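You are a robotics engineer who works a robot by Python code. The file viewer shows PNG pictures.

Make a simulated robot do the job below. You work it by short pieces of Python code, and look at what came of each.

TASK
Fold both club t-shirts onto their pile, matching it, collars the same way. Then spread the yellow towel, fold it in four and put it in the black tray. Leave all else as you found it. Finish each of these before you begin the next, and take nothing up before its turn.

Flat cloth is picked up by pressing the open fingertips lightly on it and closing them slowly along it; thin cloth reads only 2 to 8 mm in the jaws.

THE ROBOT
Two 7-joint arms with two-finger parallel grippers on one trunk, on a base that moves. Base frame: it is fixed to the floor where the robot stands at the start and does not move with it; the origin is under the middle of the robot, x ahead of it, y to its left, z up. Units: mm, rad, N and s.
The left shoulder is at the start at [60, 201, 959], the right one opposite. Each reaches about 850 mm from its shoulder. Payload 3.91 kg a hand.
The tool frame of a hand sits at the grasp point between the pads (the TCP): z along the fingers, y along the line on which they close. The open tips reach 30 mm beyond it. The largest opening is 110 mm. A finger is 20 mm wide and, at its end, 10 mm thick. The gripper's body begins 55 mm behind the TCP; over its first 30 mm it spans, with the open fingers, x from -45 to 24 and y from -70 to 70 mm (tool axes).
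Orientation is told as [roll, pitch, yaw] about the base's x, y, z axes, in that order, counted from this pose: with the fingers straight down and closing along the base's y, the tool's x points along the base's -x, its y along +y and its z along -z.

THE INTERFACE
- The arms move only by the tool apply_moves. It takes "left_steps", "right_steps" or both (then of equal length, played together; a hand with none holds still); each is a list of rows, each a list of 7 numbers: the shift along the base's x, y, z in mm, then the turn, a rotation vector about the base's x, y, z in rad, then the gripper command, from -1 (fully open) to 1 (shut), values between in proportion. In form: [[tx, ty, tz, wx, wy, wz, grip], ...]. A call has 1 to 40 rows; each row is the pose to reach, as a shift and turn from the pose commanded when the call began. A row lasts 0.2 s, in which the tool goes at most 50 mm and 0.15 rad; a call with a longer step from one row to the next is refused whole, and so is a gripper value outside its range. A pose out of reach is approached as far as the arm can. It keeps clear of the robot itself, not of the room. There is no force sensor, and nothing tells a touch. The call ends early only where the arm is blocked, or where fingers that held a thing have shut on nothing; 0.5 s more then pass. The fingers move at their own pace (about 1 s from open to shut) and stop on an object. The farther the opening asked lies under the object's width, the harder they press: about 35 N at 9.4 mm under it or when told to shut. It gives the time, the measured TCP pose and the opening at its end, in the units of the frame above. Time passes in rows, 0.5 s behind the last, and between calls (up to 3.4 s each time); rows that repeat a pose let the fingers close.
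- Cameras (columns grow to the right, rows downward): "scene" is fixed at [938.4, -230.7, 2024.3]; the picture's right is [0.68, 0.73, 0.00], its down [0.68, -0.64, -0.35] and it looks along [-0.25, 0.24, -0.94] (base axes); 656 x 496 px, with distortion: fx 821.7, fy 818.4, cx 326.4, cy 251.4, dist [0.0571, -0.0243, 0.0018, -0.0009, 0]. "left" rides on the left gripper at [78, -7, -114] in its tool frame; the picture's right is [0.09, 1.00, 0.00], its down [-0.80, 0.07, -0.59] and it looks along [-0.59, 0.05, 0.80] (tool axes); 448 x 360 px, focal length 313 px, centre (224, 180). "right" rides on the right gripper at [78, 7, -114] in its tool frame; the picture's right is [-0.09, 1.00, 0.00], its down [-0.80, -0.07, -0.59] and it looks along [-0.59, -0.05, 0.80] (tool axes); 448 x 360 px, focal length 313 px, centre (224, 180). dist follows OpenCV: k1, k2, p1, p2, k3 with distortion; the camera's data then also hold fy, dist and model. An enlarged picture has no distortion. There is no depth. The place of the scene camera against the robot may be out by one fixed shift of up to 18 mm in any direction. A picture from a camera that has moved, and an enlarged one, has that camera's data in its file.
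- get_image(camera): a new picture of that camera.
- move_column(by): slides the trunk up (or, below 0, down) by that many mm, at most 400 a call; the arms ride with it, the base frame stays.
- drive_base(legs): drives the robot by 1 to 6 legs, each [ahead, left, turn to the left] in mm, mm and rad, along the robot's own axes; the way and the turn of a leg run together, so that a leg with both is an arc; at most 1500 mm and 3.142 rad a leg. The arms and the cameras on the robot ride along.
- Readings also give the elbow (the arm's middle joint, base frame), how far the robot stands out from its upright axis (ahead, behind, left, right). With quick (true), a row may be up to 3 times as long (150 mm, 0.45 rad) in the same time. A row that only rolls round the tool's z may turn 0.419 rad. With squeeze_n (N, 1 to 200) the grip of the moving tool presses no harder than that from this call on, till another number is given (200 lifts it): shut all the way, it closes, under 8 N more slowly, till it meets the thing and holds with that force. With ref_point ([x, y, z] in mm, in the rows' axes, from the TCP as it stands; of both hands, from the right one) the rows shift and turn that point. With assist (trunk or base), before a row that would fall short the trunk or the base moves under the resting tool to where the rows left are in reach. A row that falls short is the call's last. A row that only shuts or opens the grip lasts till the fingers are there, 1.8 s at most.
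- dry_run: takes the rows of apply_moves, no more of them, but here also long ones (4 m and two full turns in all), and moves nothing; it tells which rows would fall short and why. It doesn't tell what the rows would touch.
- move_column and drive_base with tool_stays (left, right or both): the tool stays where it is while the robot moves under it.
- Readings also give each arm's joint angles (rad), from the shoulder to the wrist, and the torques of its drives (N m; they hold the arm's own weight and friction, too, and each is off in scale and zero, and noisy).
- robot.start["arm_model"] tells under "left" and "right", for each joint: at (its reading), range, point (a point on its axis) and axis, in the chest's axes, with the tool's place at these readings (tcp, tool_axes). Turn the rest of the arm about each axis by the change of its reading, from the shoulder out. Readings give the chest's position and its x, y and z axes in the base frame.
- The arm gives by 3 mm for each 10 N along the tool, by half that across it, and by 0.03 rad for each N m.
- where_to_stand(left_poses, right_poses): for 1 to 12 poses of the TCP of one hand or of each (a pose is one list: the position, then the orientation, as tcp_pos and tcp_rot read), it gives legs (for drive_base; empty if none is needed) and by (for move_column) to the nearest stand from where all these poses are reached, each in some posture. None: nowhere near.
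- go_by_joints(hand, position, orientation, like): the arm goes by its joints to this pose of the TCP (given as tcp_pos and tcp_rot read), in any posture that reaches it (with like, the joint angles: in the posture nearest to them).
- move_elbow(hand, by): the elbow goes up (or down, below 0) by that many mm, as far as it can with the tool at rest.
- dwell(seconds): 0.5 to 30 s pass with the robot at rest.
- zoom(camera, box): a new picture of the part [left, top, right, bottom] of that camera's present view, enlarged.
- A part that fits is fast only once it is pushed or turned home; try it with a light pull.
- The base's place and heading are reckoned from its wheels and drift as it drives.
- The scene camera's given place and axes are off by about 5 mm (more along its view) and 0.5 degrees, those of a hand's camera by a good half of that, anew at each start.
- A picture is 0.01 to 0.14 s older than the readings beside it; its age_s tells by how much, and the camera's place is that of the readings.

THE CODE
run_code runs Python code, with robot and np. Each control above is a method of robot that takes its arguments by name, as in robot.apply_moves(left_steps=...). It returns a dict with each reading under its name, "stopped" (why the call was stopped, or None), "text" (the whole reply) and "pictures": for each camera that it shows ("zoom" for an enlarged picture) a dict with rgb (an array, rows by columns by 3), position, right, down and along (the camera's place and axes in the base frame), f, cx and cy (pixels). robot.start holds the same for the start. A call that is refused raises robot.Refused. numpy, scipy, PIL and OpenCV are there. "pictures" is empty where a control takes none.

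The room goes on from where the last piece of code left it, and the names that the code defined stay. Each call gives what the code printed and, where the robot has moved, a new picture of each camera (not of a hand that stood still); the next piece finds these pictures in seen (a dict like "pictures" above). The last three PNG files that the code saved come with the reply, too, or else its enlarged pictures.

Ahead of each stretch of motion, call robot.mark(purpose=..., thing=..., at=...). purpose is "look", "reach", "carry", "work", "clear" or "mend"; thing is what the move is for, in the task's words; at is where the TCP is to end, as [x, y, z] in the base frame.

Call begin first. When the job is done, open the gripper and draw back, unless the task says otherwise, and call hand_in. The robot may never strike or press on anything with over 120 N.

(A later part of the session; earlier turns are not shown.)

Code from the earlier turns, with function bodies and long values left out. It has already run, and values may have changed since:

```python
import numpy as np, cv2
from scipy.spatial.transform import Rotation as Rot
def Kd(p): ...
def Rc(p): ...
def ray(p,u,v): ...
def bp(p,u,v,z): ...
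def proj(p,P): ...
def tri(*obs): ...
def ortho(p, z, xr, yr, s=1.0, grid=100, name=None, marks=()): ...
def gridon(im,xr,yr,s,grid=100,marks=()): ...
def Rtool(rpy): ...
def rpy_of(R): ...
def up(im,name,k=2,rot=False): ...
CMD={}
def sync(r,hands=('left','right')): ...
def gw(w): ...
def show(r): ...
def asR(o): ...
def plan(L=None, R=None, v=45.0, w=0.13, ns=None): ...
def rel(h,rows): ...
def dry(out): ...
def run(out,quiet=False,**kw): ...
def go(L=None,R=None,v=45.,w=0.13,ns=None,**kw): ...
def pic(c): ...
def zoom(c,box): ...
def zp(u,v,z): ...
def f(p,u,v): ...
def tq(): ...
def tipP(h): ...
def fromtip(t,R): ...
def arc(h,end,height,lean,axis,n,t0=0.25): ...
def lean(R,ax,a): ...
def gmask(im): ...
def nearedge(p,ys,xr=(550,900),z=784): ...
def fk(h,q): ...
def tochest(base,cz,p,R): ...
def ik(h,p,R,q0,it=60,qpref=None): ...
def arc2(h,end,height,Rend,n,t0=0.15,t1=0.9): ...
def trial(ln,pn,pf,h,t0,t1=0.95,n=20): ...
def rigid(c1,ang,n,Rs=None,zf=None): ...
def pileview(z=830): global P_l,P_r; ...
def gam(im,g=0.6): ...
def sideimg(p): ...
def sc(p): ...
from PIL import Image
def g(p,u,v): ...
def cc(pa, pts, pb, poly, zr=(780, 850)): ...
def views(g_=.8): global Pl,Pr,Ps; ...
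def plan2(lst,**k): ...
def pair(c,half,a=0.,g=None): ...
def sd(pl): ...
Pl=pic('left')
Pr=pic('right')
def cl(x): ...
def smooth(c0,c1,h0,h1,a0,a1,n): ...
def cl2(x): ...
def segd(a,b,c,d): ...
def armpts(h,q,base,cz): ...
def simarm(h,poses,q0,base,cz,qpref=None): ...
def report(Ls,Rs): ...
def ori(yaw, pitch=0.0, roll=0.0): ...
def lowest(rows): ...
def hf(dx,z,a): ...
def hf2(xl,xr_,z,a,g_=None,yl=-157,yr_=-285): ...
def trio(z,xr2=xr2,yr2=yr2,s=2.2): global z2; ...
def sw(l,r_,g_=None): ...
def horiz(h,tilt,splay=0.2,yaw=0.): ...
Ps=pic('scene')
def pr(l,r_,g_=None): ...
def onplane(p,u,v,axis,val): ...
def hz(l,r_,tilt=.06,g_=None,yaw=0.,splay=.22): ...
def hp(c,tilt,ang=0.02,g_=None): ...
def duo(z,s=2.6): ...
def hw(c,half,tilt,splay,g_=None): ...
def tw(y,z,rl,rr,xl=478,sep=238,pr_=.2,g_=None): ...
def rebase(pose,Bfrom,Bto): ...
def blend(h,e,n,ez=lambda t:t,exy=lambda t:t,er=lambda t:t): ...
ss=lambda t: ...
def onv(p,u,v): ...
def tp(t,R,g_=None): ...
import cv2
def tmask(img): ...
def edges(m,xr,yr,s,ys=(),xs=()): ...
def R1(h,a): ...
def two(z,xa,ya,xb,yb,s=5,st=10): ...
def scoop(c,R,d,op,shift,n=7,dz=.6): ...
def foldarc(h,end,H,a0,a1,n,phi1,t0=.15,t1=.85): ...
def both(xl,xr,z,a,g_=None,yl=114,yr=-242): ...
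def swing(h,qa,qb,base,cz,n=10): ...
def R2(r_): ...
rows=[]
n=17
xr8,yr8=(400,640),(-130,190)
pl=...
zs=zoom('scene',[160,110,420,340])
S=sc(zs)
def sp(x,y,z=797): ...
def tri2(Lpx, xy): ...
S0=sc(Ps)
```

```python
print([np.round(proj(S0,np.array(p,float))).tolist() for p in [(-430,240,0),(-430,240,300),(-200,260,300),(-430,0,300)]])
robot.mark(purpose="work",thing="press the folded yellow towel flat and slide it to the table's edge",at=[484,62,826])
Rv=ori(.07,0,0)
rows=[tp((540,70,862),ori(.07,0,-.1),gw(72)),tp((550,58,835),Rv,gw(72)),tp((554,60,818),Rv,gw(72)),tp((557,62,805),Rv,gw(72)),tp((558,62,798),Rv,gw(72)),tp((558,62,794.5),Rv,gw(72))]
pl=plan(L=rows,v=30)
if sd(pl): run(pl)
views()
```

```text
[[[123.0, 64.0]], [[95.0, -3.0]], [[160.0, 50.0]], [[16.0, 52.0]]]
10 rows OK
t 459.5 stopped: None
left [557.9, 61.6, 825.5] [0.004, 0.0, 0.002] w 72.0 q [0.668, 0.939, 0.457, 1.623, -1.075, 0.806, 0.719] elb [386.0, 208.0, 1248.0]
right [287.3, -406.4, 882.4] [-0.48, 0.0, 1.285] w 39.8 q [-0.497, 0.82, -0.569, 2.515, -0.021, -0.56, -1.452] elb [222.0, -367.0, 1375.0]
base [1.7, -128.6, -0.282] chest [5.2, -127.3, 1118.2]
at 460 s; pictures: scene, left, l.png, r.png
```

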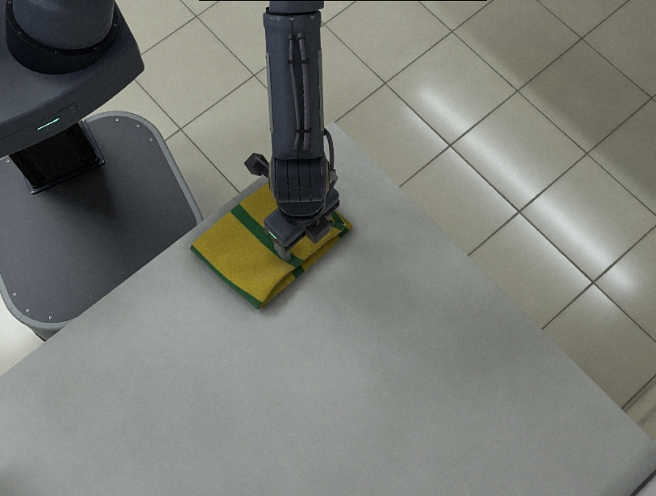

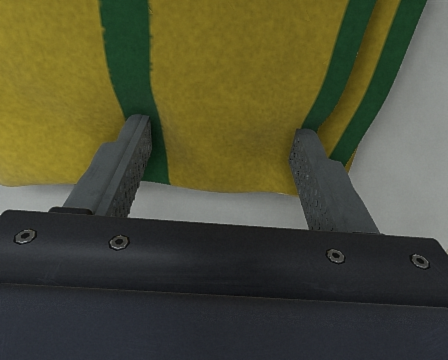

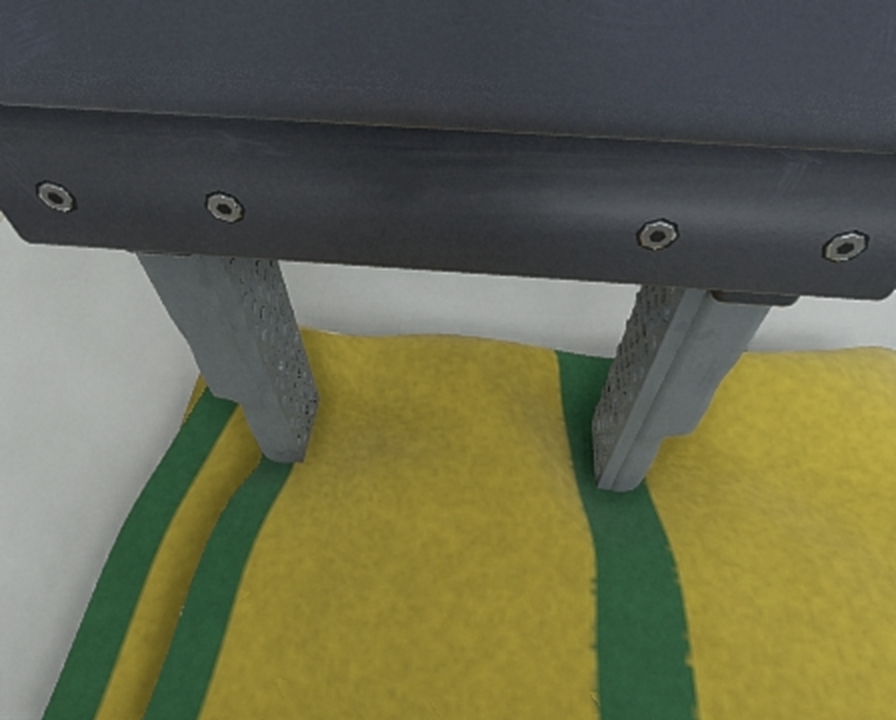

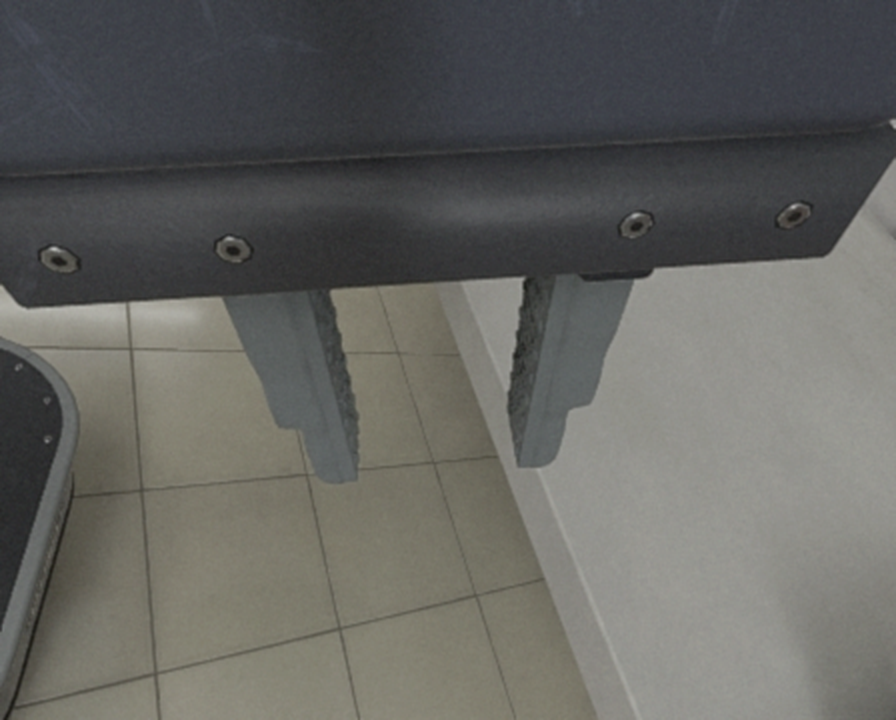

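```python
pl=plan(L=[tp((556,62,793),Rv),tp((524,62,793),ori(.06,0,0))],v=8)
if sd(pl): run(pl)
views()
zs=zoom('scene',[140,110,400,340]);S=sc(zs)
xr8,yr8=(350,620),(-130,190)
Image.fromarray(gridon(gam(ortho(S,797,xr8,yr8,3.4),.75),xr8,yr8,3.4,20)).save('o.png')
```

```text
5 rows OK
t 461.0 stopped: None
left [525.7, 61.4, 824.5] [0.002, -0.003, -0.005] w 71.8 q [0.67, 0.887, 0.421, 1.756, -1.119, 0.73, 0.794] elb [377.0, 209.0, 1263.0]
right [287.5, -406.4, 882.4] [-0.48, 0.002, 1.285] w 39.8 q [-0.499, 0.82, -0.569, 2.515, -0.021, -0.559, -1.454] elb [222.0, -367.0, 1375.0]
base [1.7, -128.6, -0.282] chest [5.3, -127.4, 1118.1]
at 461 s; pictures: scene, left, l.png, r.png, o.png
```

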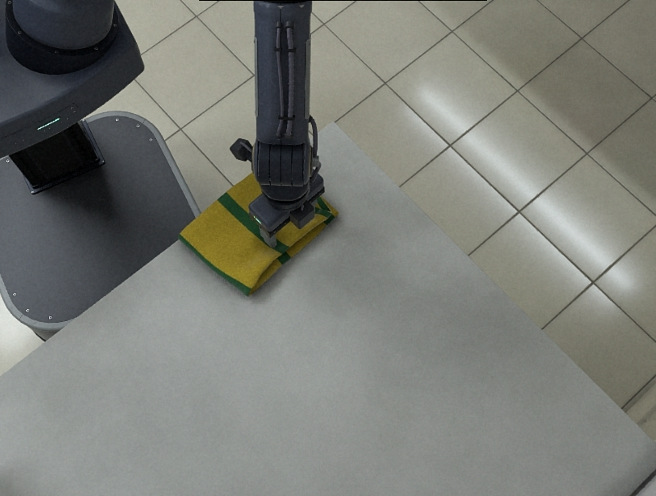

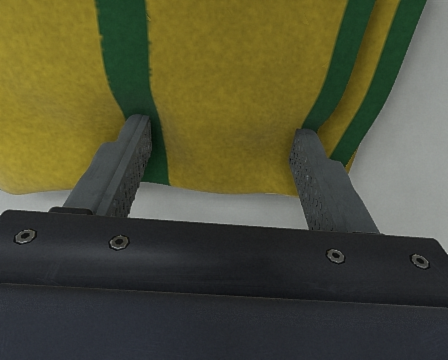

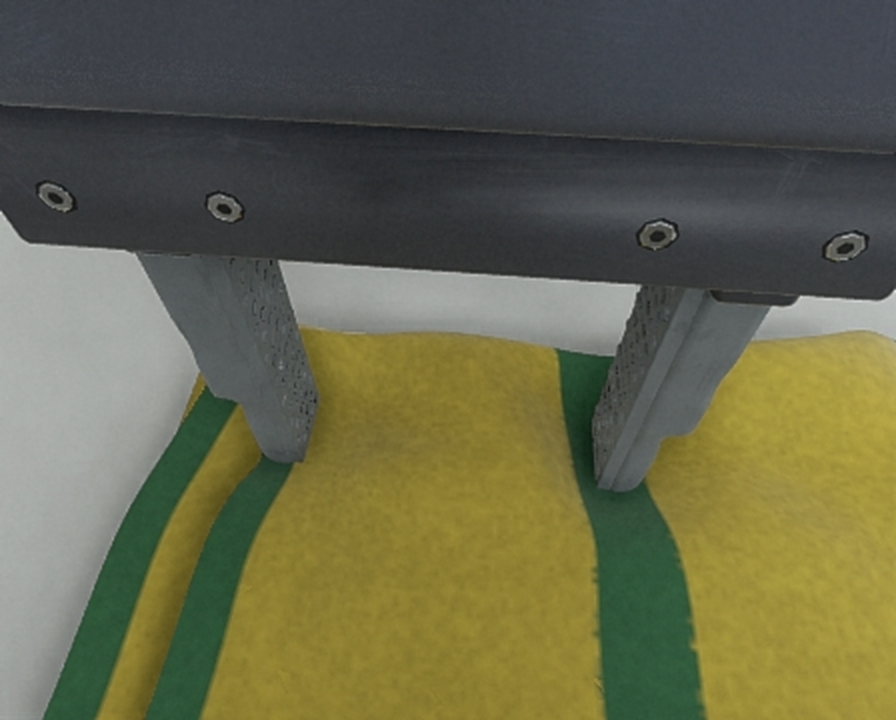

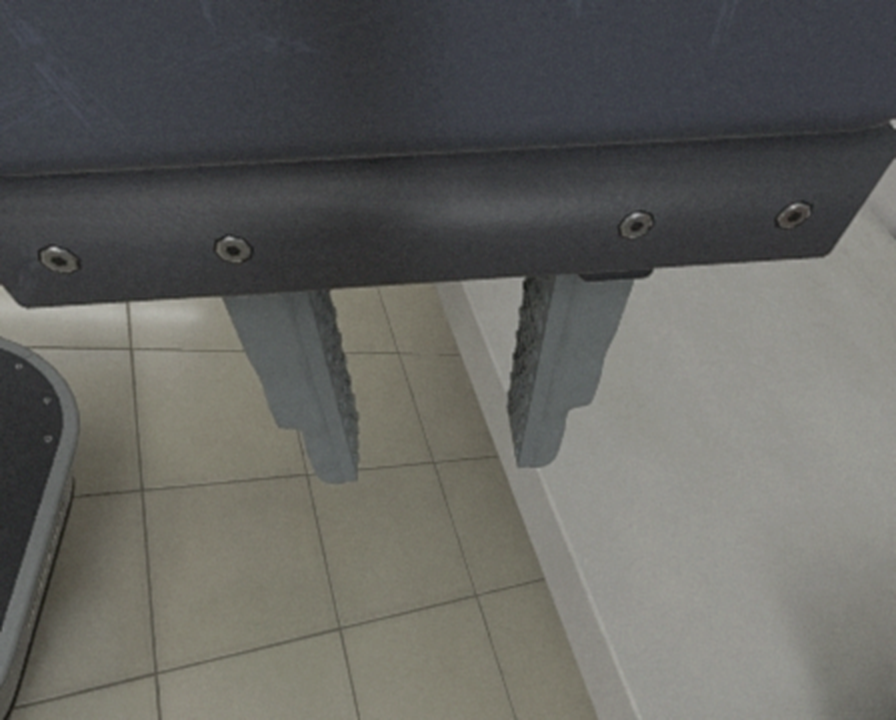

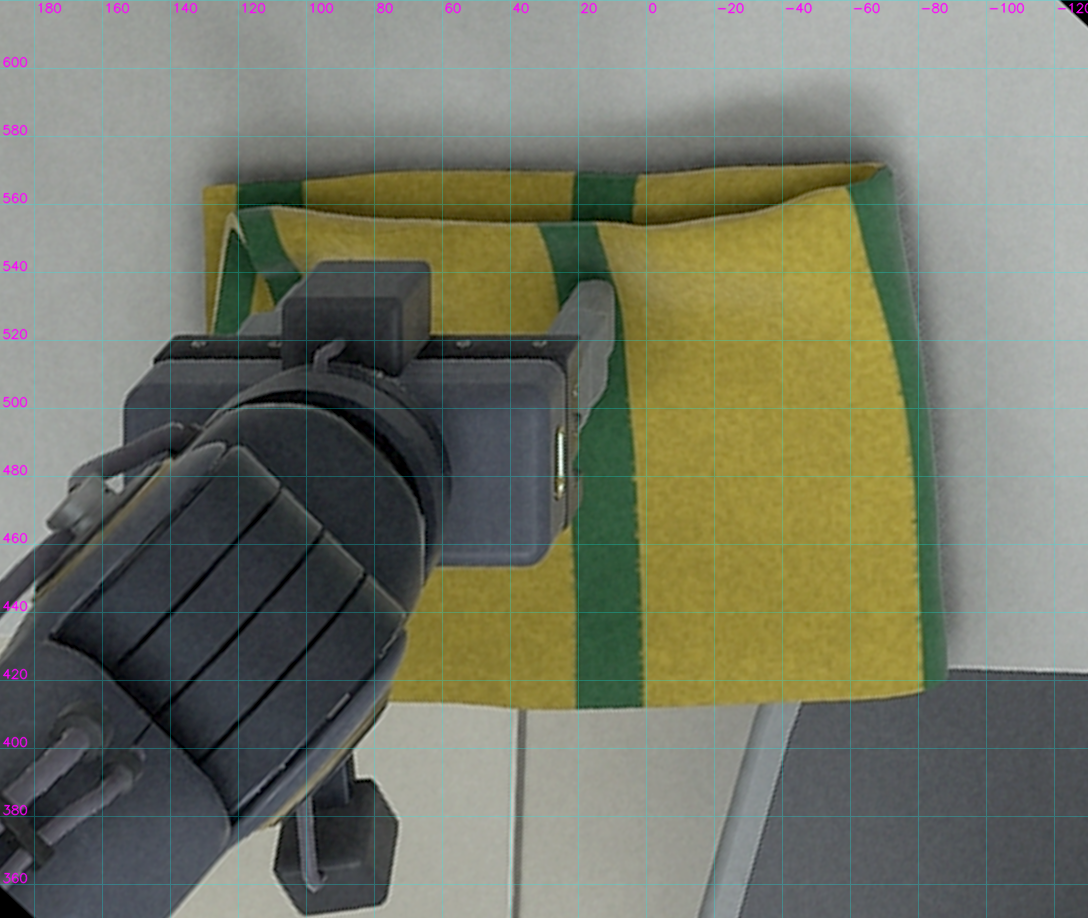

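```python
pl=plan(L=[tp((482,62,793),ori(.005,0,0))],v=8)
if sd(pl): run(pl,True)
robot.mark(purpose="reach",thing="folded yellow towel, by its overhanging edge",at=[385,90,785])
pl=plan(L=[tp((482,62,812),ori(.005,0,0)),tp((455,75,890),ori(.005,0,0))],v=40)
if sd(pl): run(pl)
views()
zs=zoom('scene',[120,90,380,320]);S=sc(zs)
xr8,yr8=(320,590),(-130,190)
Image.fromarray(gridon(gam(ortho(S,797,xr8,yr8,3.4),.75),xr8,yr8,3.4,20)).save('o.png')
```

```text
6 rows OK
4 rows OK
t 464.4 stopped: None
left [455.2, 75.3, 920.0] [-0.002, 0.003, -0.061] w 71.8 q [0.785, 0.529, 0.559, 2.051, -0.953, 0.771, 0.67] elb [292.0, 221.0, 1350.0]
right [287.5, -406.3, 882.4] [-0.48, 0.002, 1.285] w 39.8 q [-0.501, 0.817, -0.571, 2.515, -0.021, -0.553, -1.454] elb [221.0, -367.0, 1375.0]
base [1.7, -128.6, -0.282] chest [5.1, -127.2, 1117.1]
at 464 s; pictures: scene, left, l.png, r.png, o.png
```

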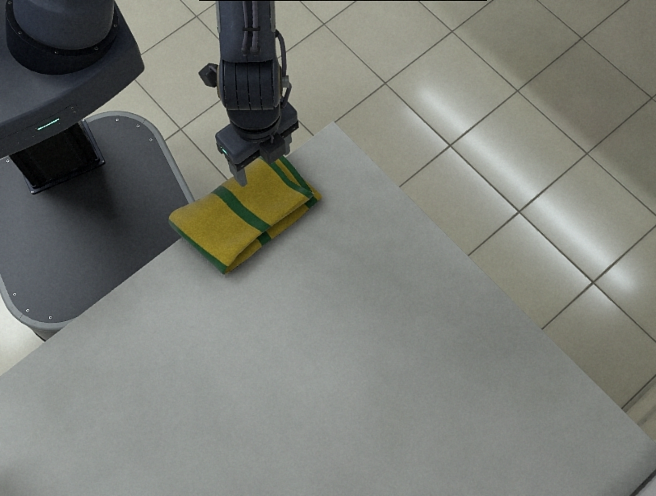

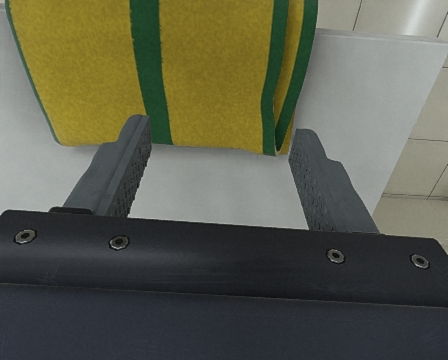

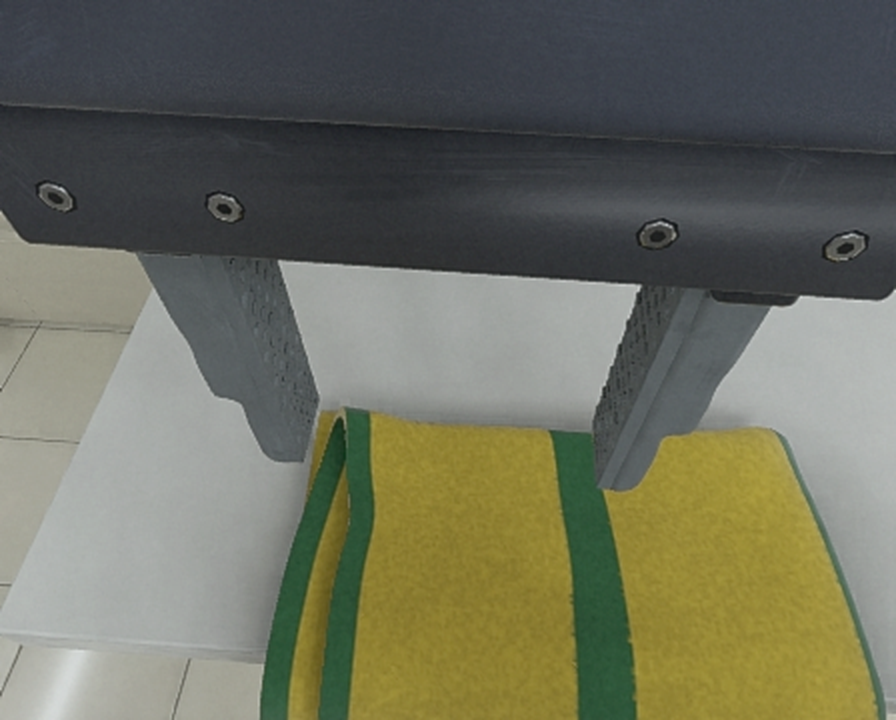

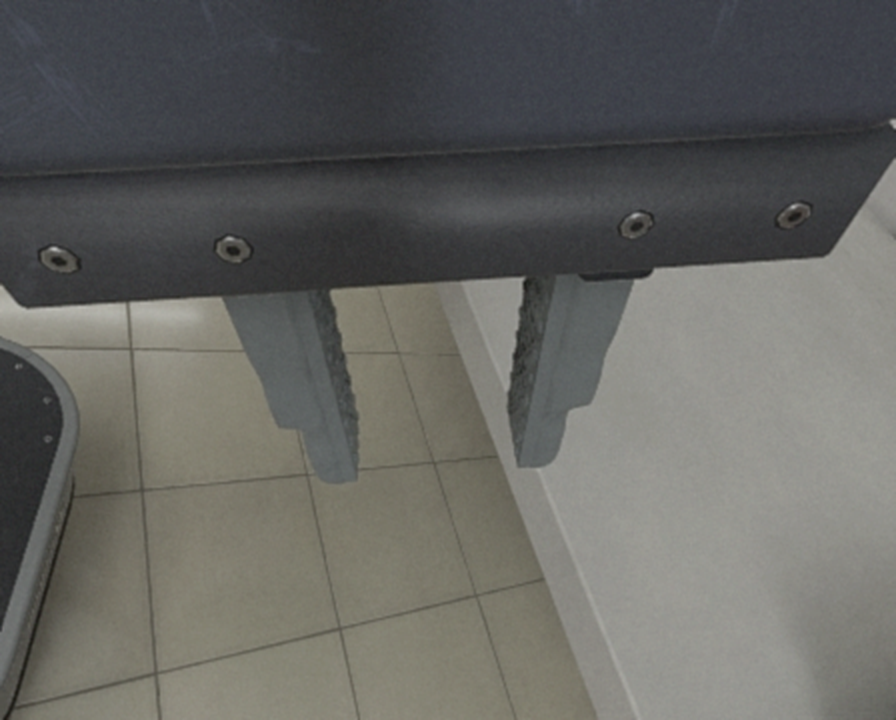

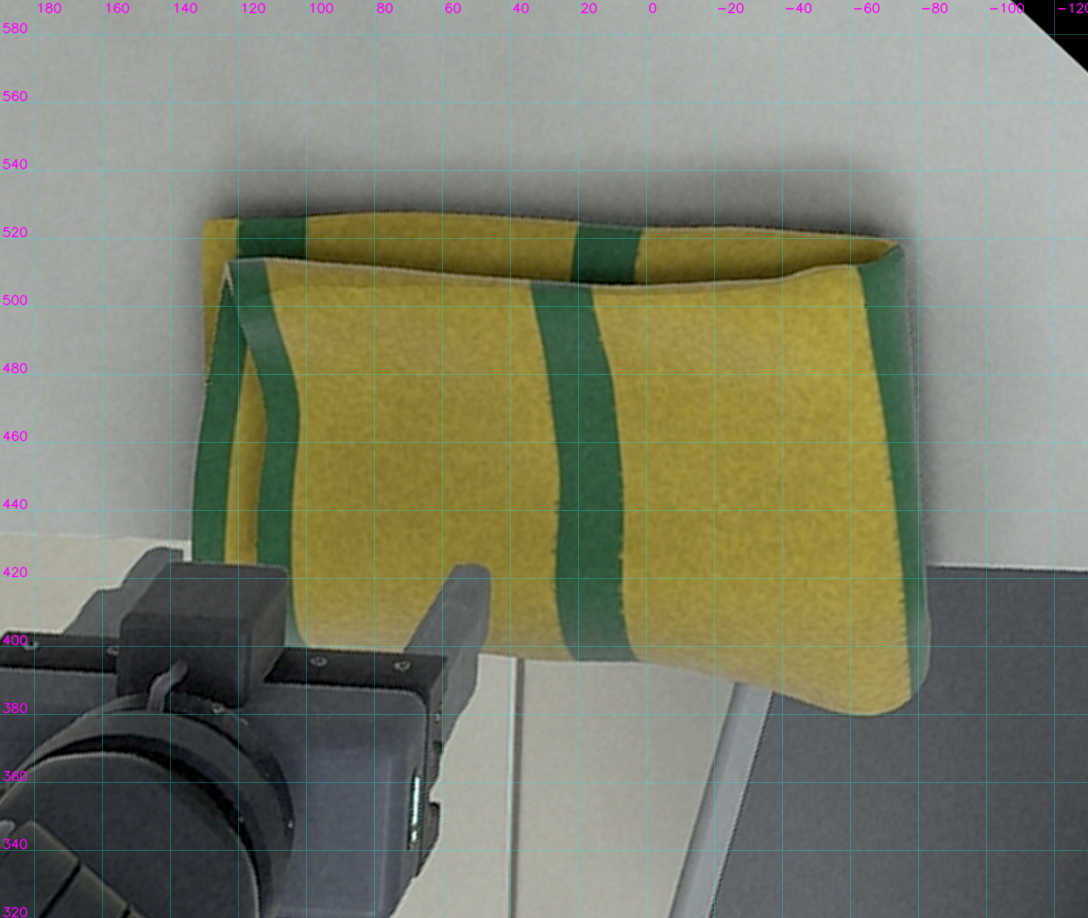

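```python
B3=(-140,20,-0.04);B0=(1.7,-128.6,-0.282)
pre=hp((350,27,790),.06,ang=-.04);fin=hp((410,27,780),.06,ang=-.04);up_=hp((410,27,960),.4,ang=-.04)
qr=[-0.501,0.817,-0.571,2.515,-0.021,-0.553,-1.454]
p0=rebase(CMD['right'],B0,B3)
def interp(a,b,n):
    rv=Rot.from_matrix(b[1]@a[1].T).as_rotvec()
    return [(a[0]+(b[0]-a[0])*t,Rot.from_rotvec(rv*t).as_matrix()@a[1]) for t in np.linspace(0,1,n+1)[1:]]
pathR=interp(p0,pre[1],6)+[fin[1][:2],up_[1][:2]]
pathL=[pre[0][:2]]*6+[fin[0][:2],up_[0][:2]]
sl=simarm('left',pathL,[0.105,1.211,0.168,2.025,-0.093,-1.285,-2.11],B3,1117)
report(sl,simarm('right',pathR,qr,B3,1117))
swing('left',[0.785,0.529,0.559,2.051,-0.953,0.771,0.67],sl[0][0],B3,1117)
```

```text
L [ 0.21  1.68 -0.    1.9  -0.4  -1.85 -2.08] 0 0.0 elb [ 260.  258. 1060.] | R [-0.5   1.01 -0.49  2.5   0.05 -0.88 -1.41] 0 0.0 elb [ 167. -126. 1333.] d 274
L [ 0.21  1.68 -0.    1.9  -0.4  -1.85 -2.08] 0 0.0 elb [ 260.  258. 1060.] | R [-0.51  1.21 -0.42  2.45  0.13 -1.17 -1.39] 0 0.0 elb [ 194.  -92. 1282.] d 243
L [ 0.21  1.68 -0.    1.9  -0.4  -1.85 -2.08] 0 0.0 elb [ 260.  258. 1060.] | R [-0.51  1.39 -0.37  2.35  0.22 -1.41 -1.38] 0 0.0 elb [ 208.  -63. 1231.] d 211
L [ 0.21  1.68 -0.    1.9  -0.4  -1.85 -2.08] 0 0.0 elb [ 260.  258. 1060.] | R [-0.52  1.55 -0.33  2.22  0.28 -1.59 -1.38] 0 0.0 elb [ 212.  -41. 1183.] d 180
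L [ 0.21  1.68 -0.    1.9  -0.4  -1.85 -2.08] 0 0.0 elb [ 260.  258. 1060.] | R [-0.53  1.69 -0.32  2.05  0.33 -1.73 -1.4 ] 0 0.0 elb [ 210.  -24. 1139.] d 150
L [ 0.21  1.68 -0.    1.9  -0.4  -1.85 -2.08] 0 0.0 elb [ 260.  258. 1060.] | R [-0.53  1.81 -0.32  1.85  0.36 -1.82 -1.43] 0 0.0 elb [ 204.  -12. 1098.] d 123
L [ 0.2   1.64  0.01  1.74 -0.38 -1.66 -2.02] 0 0.0 elb [ 262.  261. 1072.] | R [-0.49  1.79 -0.39  1.69  0.31 -1.64 -1.44] 0 0.0 elb [ 210.  -24. 1101.] d 123
L [ 0.05  0.86  0.23  2.21  0.13 -1.05 -2.15] 0 0.0 elb [ 189.  296. 1320.] | R [-0.74  1.   -0.45  2.14  0.22 -0.95 -1.56] 0 0.0 elb [ 127.  -75. 1356.] d 122
0.0 [250. 325. 922.] low 892.0
0.1 [284. 271. 892.] low 858.0
0.2 [312. 220. 872.] low 837.0
0.3 [336. 177. 857.] low 826.0
0.4 [355. 142. 844.] low 821.0
0.5 [368. 115. 833.] low 812.0
0.6 [374.  97. 821.] low 788.0
0.7 [373.  87. 810.] low 773.0
0.8 [364.  84. 801.] low 747.0
0.9 [347.  85. 794.] low 730.0
1.0 [323.  90. 792.] low 725.0
at 464 s; pictures: none, as the robot has not moved
```

```python
B3=(-170,20,-0.04)
d=np.array(B3[:2])-np.array(B0[:2]);hm=(B0[2]+B3[2])/2
leg=[float(d@[np.cos(hm),np.sin(hm)]),float(d@[-np.sin(hm),np.cos(hm)]),B3[2]-B0[2]];print(leg)
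r=robot.drive_base(legs=[leg]);sync(r);show(r)
Bn=tuple(r['robot x, y, heading'])
pre=hz((322,125,800),(314,-70,800),.15,None,yaw=.005)
sl=simarm('left',[pre[0][:2]],[0.15,1.5,0.15,1.9,-0.2,-1.6,-2.11],Bn,1117);sr=simarm('right',[pre[1][:2]],[0.15,1.5,0.15,1.9,-0.2,-1.6,-2.11],Bn,1117);report(sl,sr)
swing('left',r['left_joint angles'],sl[0][0],Bn,1117);swing('right',r['right_joint angles'],sr[0][0],Bn,1117)
```

```text
[-193.30086048601785, 119.15379698257645, 0.24199999999999997]
t 466.5 stopped: None
left [224.9, 320.8, 920.0] [-0.002, 0.002, 0.173] w 71.8 q [0.785, 0.529, 0.559, 2.051, -0.953, 0.77, 0.67] elb [33.0, 424.0, 1350.0]
right [173.6, -186.6, 882.5] [-0.48, 0.002, 1.52] w 39.8 q [-0.501, 0.817, -0.571, 2.515, -0.019, -0.555, -1.454] elb [100.0, -164.0, 1375.0]
base [-165.6, 15.8, -0.047] chest [-165.9, 19.3, 1117.1]
L [ 0.28  1.54 -0.07  2.03 -0.45 -1.78 -2.04] 0 0.0 elb [ 234.  290. 1095.] | R [ 0.16  1.62  0.05  1.99 -0.32 -1.79 -2.12] 0 0.0 elb [ 217. -249. 1082.] d 208
0.0 [227. 318. 922.] low 892.0
0.1 [253. 270. 892.] low 858.0
0.2 [276. 225. 871.] low 836.0
0.3 [295. 188. 856.] low 824.0
0.4 [311. 158. 843.] low 818.0
0.5 [321. 137. 832.] low 811.0
0.6 [327. 124. 823.] low 797.0
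0.7 [328. 119. 814.] low 782.0
0.8 [322. 119. 807.] low 759.0
0.9 [311. 125. 803.] low 746.0
1.0 [293. 133. 804.] low 743.0
0.0 [ 177. -190.  883.] low 843.0
0.1 [ 200. -178.  871.] low 829.0
0.2 [ 221. -164.  857.] low 815.0
0.3 [ 238. -147.  844.] low 802.0
0.4 [ 251. -130.  832.] low 790.0
0.5 [ 262. -114.  822.] low 780.0
0.6 [270. -99. 814.] low 773.0
0.7 [277. -87. 809.] low 769.0
0.8 [281. -78. 806.] low 758.0
0.9 [284. -74. 804.] low 750.0
1.0 [285. -75. 804.] low 743.0
at 466 s; pictures: scene, right, left
```

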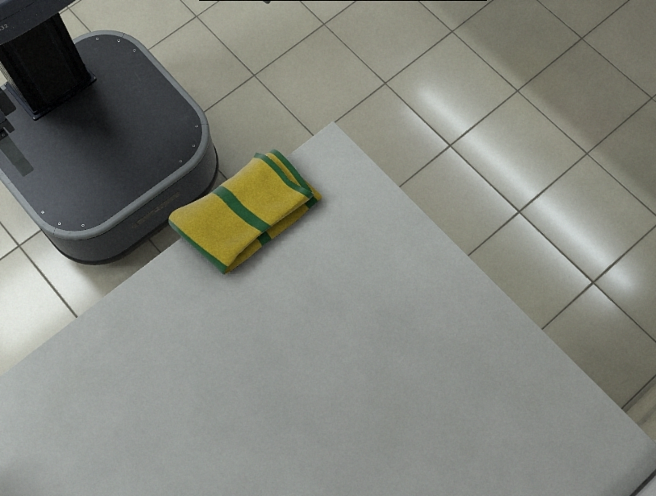

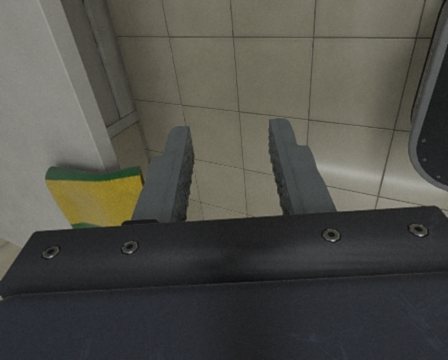

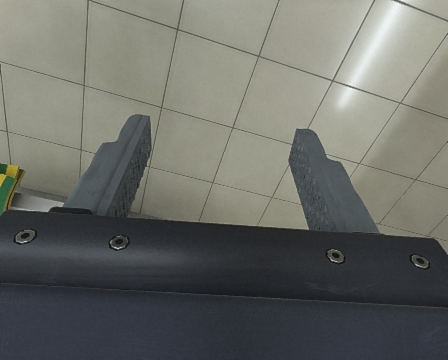

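```python
for h,p,s_ in (('left',pre[0],sl),('right',pre[1],sr)):
    r=robot.go_by_joints(hand=h,position=p[0].tolist(),orientation=list(rpy_of(p[1])),like=s_[0][0].tolist());sync(r)
show(r);views()
```

```text
t 472.5 stopped: None
left [293.2, 132.2, 804.6] [1.419, -0.004, -1.829] w 71.8 q [0.286, 1.538, -0.058, 2.033, -0.447, -1.772, -2.049] elb [230.0, 295.0, 1095.0]
right [285.5, -75.5, 804.4] [-1.422, -0.002, 1.749] w 39.8 q [0.213, 1.618, 0.084, 1.991, -0.356, -1.765, -2.162] elb [209.0, -263.0, 1078.0]
base [-165.6, 15.9, -0.048] chest [-165.2, 18.5, 1117.0]
at 473 s; pictures: scene, right, left, l.png, r.png
```

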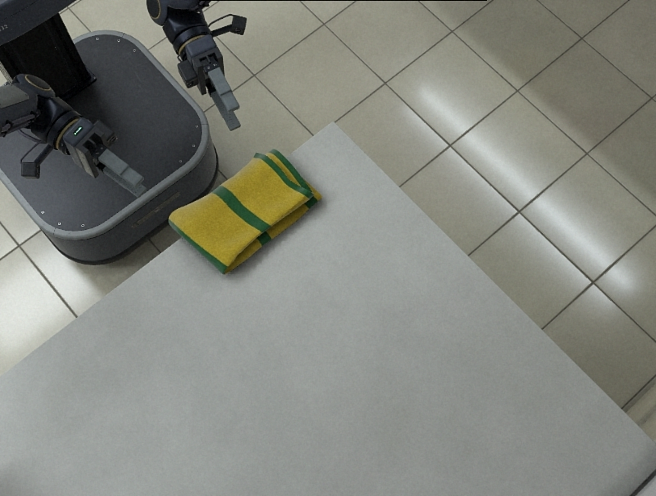

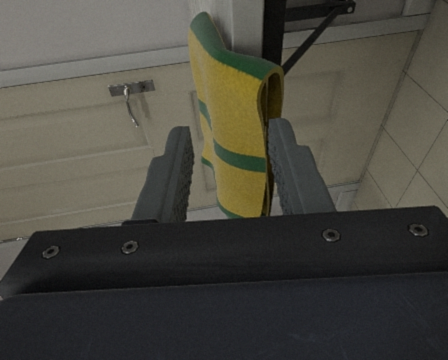

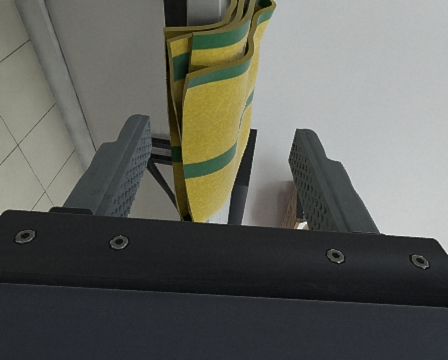

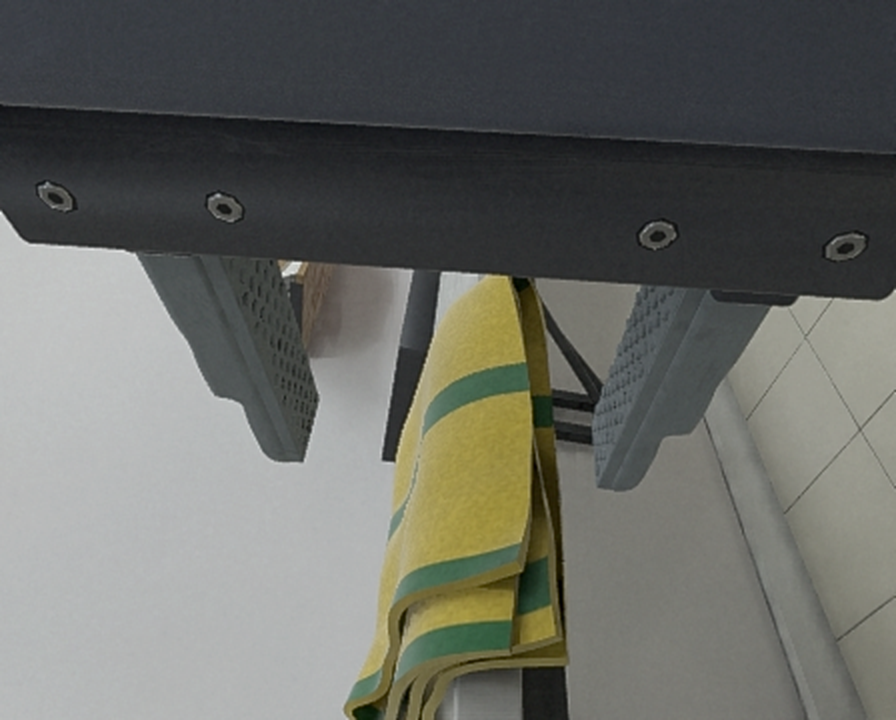

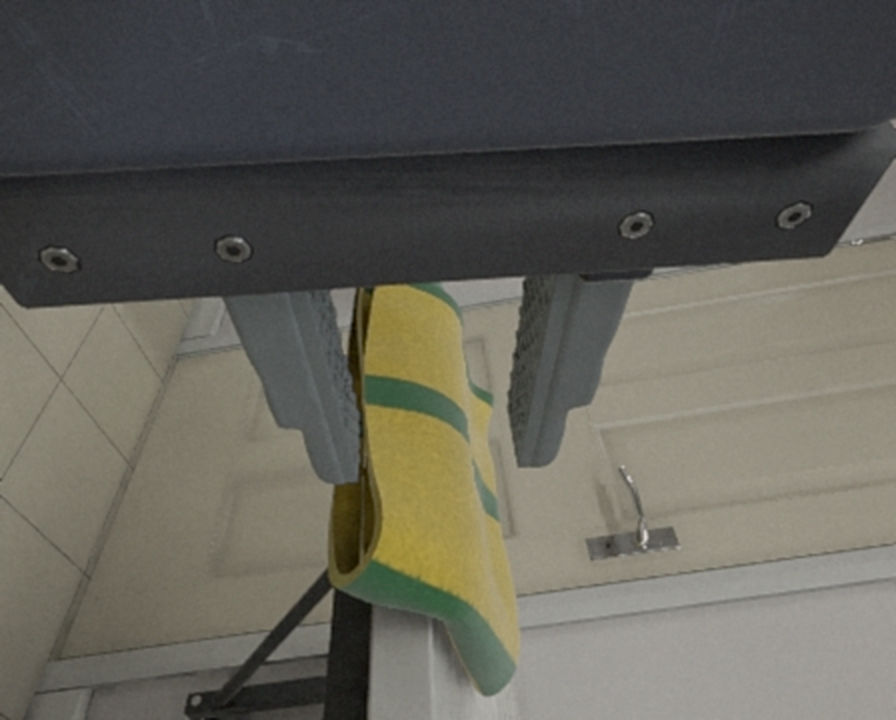

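```python
from PIL import ImageDraw
def side(p,y,xr=(340,480),zr=(710,840),s=5):
    xs=np.arange(xr[0],xr[1],1/s);zs_=np.arange(zr[1],zr[0],-1/s);X,Z=np.meshgrid(xs,zs_)
    P=np.stack([X.ravel(),np.full(X.size,y),Z.ravel()],1);uv=proj(p,P).astype(np.float32)
    im=cv2.remap(p['rgb'],uv[:,0].reshape(X.shape)-.5,uv[:,1].reshape(X.shape)-.5,cv2.INTER_CUBIC)
    im=Image.fromarray(gam(im,.65));d=ImageDraw.Draw(im,'RGBA')
    for x in range(xr[0],xr[1],10): d.line([((x-xr[0])*s,0),((x-xr[0])*s,im.size[1])],fill=(0,255,255,70));d.text(((x-xr[0])*s+2,2),str(x),fill=(255,0,255))
    for z in range(zr[0],zr[1],10): d.line([(0,(zr[1]-z)*s),(im.size[0],(zr[1]-z)*s)],fill=(0,255,255,70));d.text((2,(zr[1]-z)*s+2),str(z),fill=(255,0,255))
    return np.array(im)
zl=zoom('left',[120,0,330,150]);zr=zoom('right',[150,0,360,150])
Image.fromarray(np.hstack([side(zl,131),side(zr,-76)])).save('o.png')
print(tri(f(Pl,527,364),f(Pr,367,376)),tri(f(Pl,529,389),f(Pr,365,401)))
a=gam(zl['rgb'],.7)[::-1,::-1];b=gam(zr['rgb'],.6)[::-1,::-1]
Image.fromarray(np.hstack([np.rot90(a,-1),np.rot90(b,1)])).resize((4*a.shape[0],2*a.shape[1]),Image.BICUBIC).save('z.png')
```

```text
(array([372.09754209,  19.91120427, 761.21680301]), [0.7513756070102382, 0.7513756070100766]) (array([386.63112157,  19.41279037, 756.5891965 ]), [0.7767413809178763, 0.7767413809177827])
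at 473 s; pictures: o.png, z.png
```

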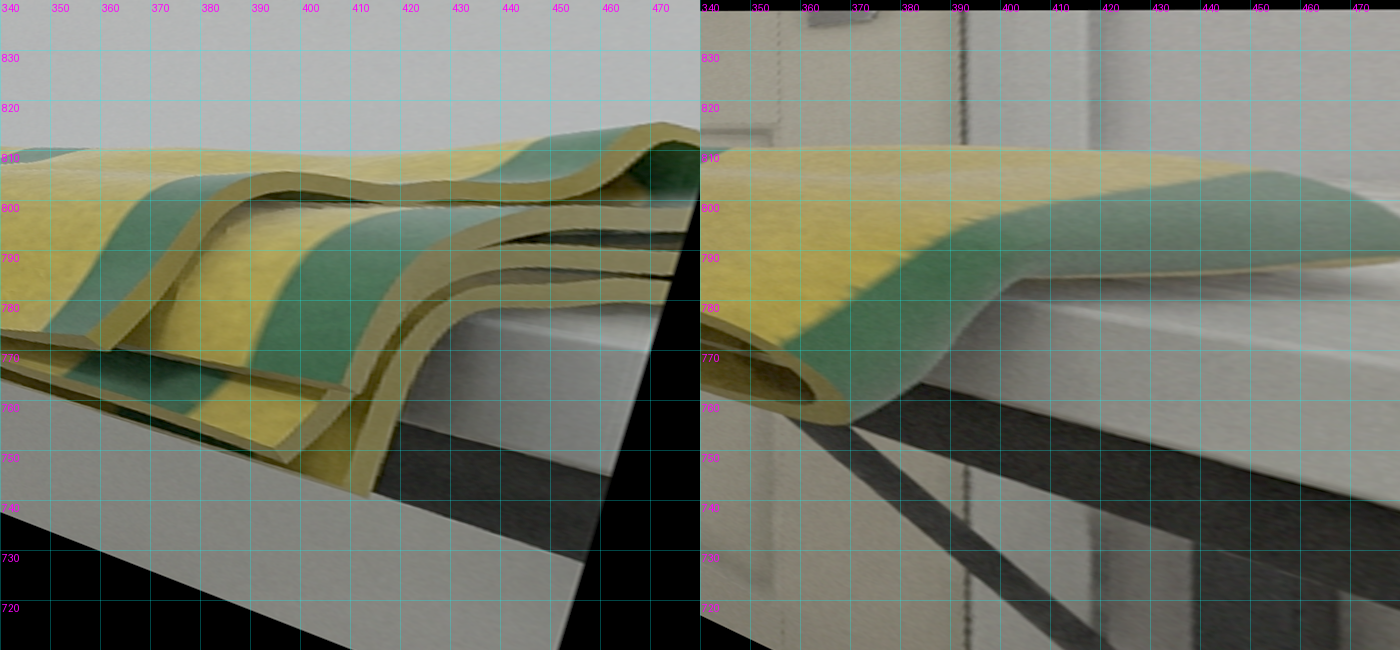

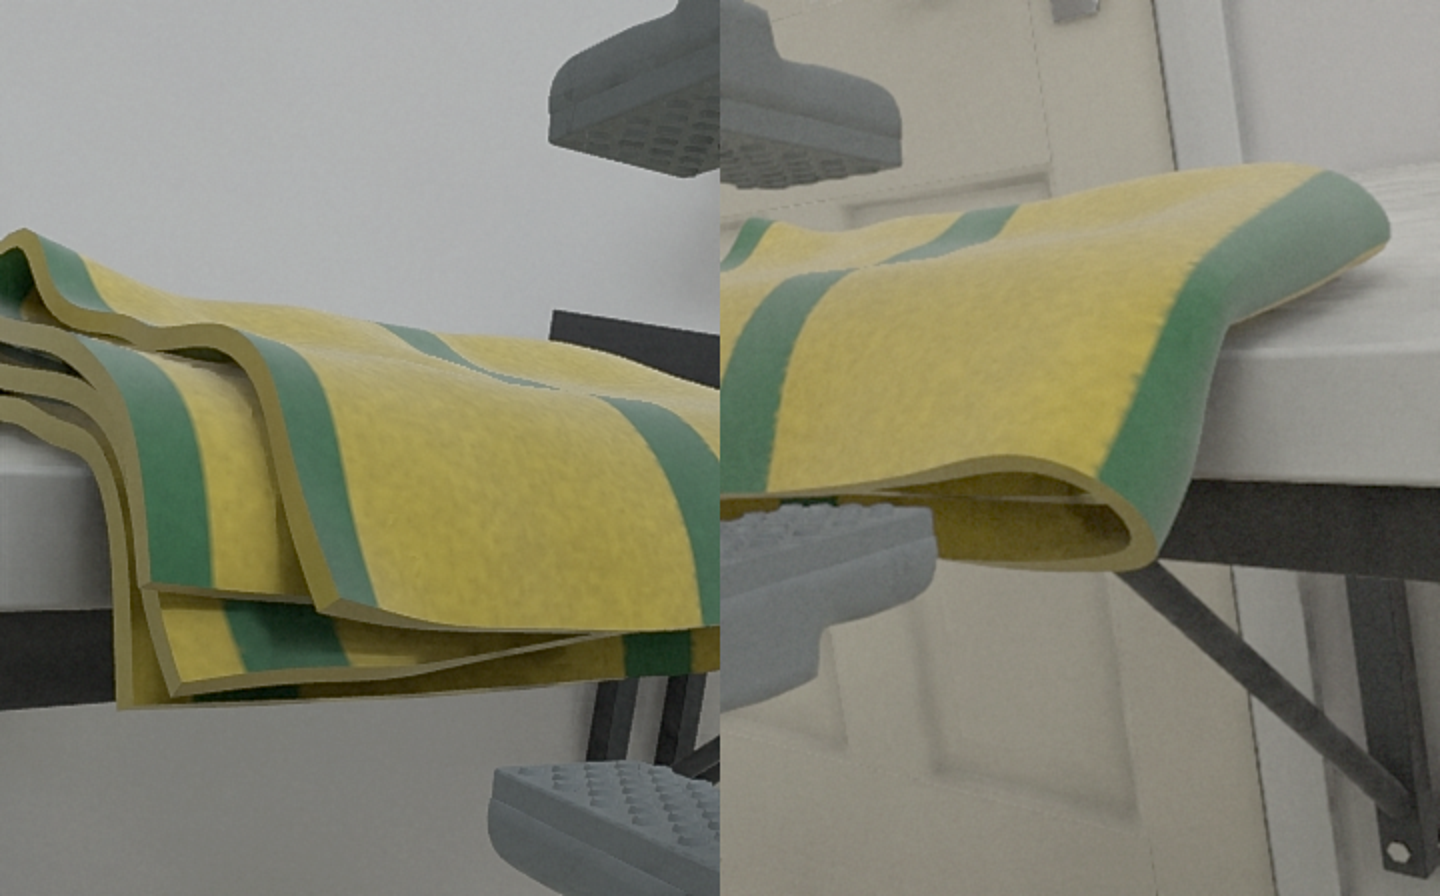

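```python
def ony(p,u,v,y):
    o=np.array(p['position']);d=bp(p,u,v,700)-o;return o+d*(y-o[1])/d[1]
print('bottom edge at stripe',ony(*f(Pl,553,400),9).round(),ony(*f(Pl,554,428),29).round())
zl0,zr0=zl,zr
def hq(xl,xr,z,tilt=.06,g_=None,zr_=None): return hz((xl,88,z),(xr,-34,z if zr_ is None else zr_),tilt,g_,yaw=.005)
pl=plan2([hq(352,344,784,.08,gw(98)),hq(398,388,780,.06,gw(98))],v=22)
if sd(pl): run(pl)
views()
zl=zoom('left',[90,0,360,200]);zr=zoom('right',[90,0,360,200])
Image.fromarray(np.hstack([side(zl,131),side(zr,-76)])).save('o.png')
```

```text
bottom edge at stripe [400.   9. 740.] [399.  29. 741.]
6 rows OK
t 474.2 stopped: None
left [369.3, 95.5, 781.0] [1.513, 0.003, -1.829] w 97.5 q [0.223, 1.621, 0.01, 1.716, -0.4, -1.623, -2.007] elb [234.0, 265.0, 1076.0]
right [358.1, -39.5, 781.5] [-1.508, 0.002, 1.754] w 98.3 q [0.154, 1.702, 0.145, 1.674, -0.342, -1.607, -2.131] elb [212.0, -234.0, 1058.0]
base [-165.6, 15.9, -0.048] chest [-164.8, 18.5, 1117.2]
at 474 s; pictures: scene, right, left, l.png, r.png, o.png
```

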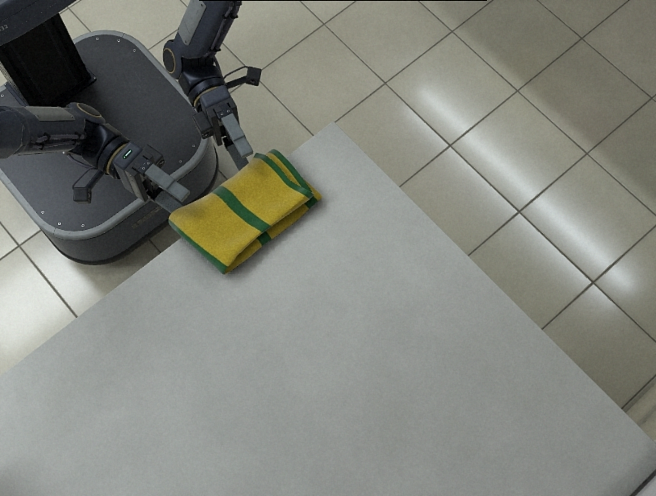

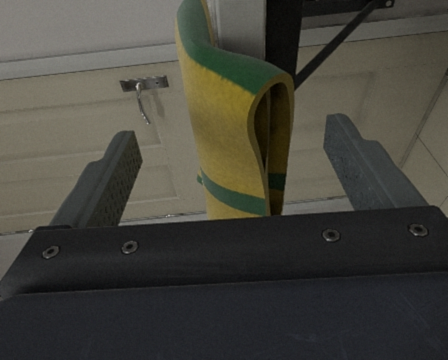

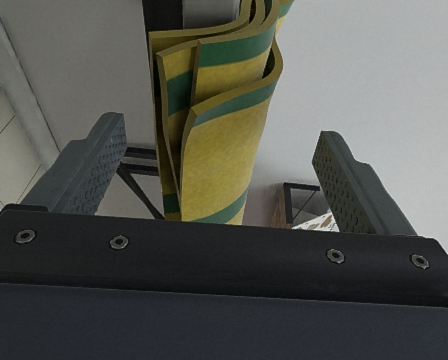

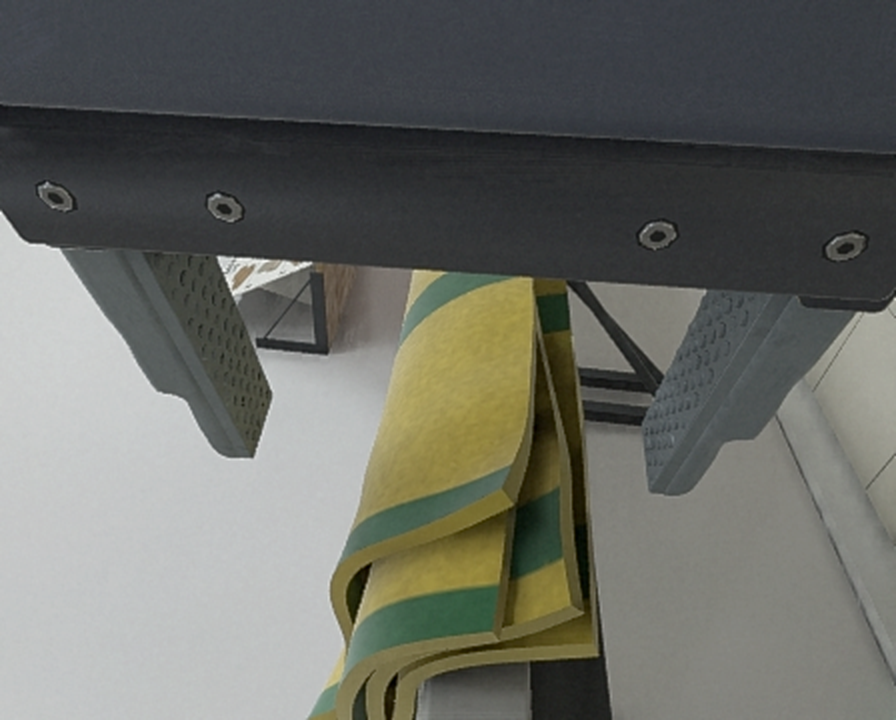

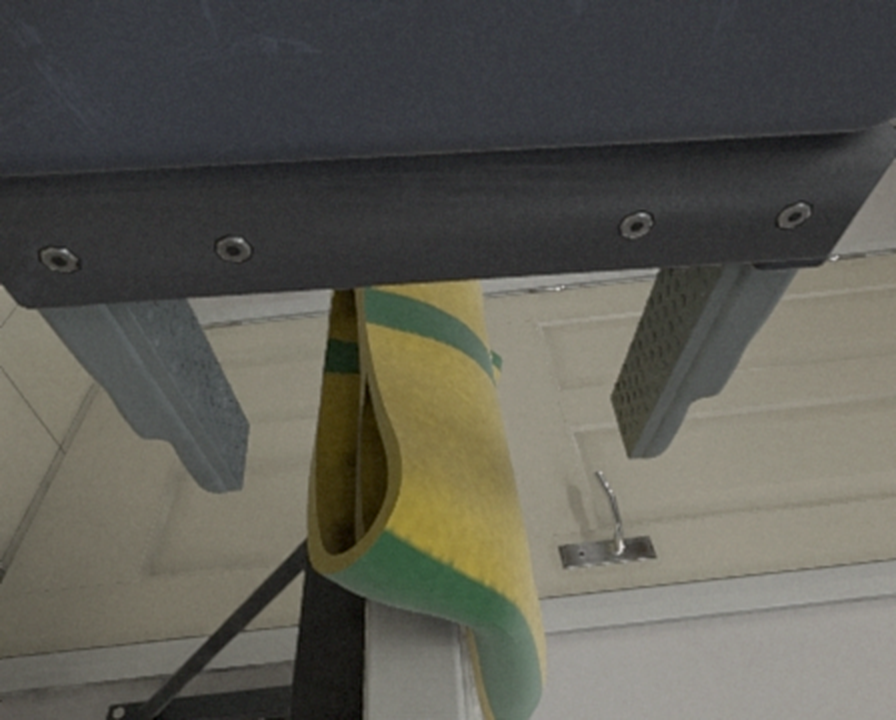

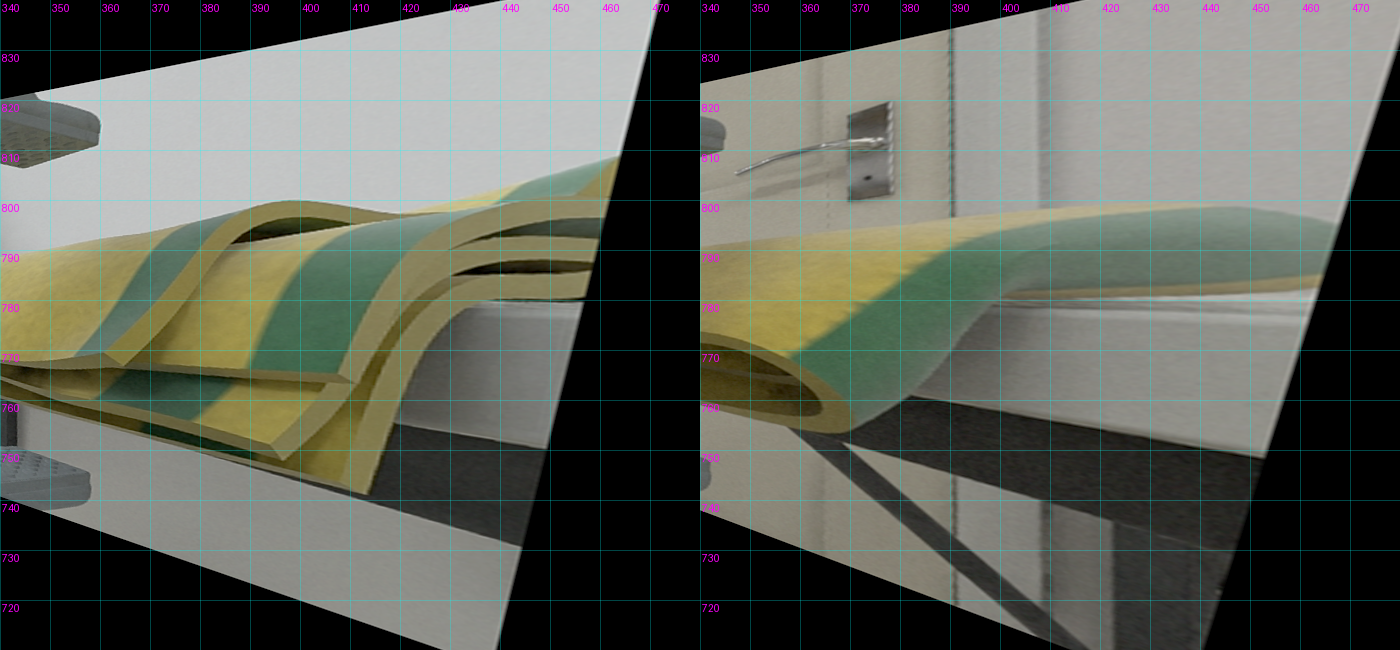

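```python
Lp=[(418,781),(436,782),(436,787.5),(431,791),(426.5,793.5),(420,798.5),(415,807.5),(412,818),(411,830)]
Rp=[(406,782),(423,785),(423,790.5),(421,793),(418.5,795.5),(414.5,800),(410,809),(408,819),(407,830)]
pl=plan2([hq(l[0],r_[0],l[1],.06,gw(98),r_[1]) for l,r_ in zip(Lp,Rp)],v=10)
if sd(pl): run(pl)
views()
zl=zoom('left',[60,0,330,200]);zr=zoom('right',[120,0,390,200])
Image.fromarray(np.hstack([side(zl,131),side(zr,-76)])).save('o.png')
```

```text
15 rows OK
t 477.7 stopped: None
left [382.3, 95.7, 830.9] [1.511, 0.004, -1.829] w 97.5 q [0.199, 1.482, 0.047, 1.822, -0.363, -1.581, -2.023] elb [235.0, 274.0, 1125.0]
right [376.8, -39.3, 831.7] [-1.506, 0.002, 1.754] w 98.3 q [0.129, 1.566, 0.192, 1.763, -0.288, -1.553, -2.157] elb [215.0, -244.0, 1106.0]
base [-165.6, 15.9, -0.048] chest [-164.8, 18.5, 1119.1]
at 478 s; pictures: scene, right, left, l.png, r.png, o.png
```

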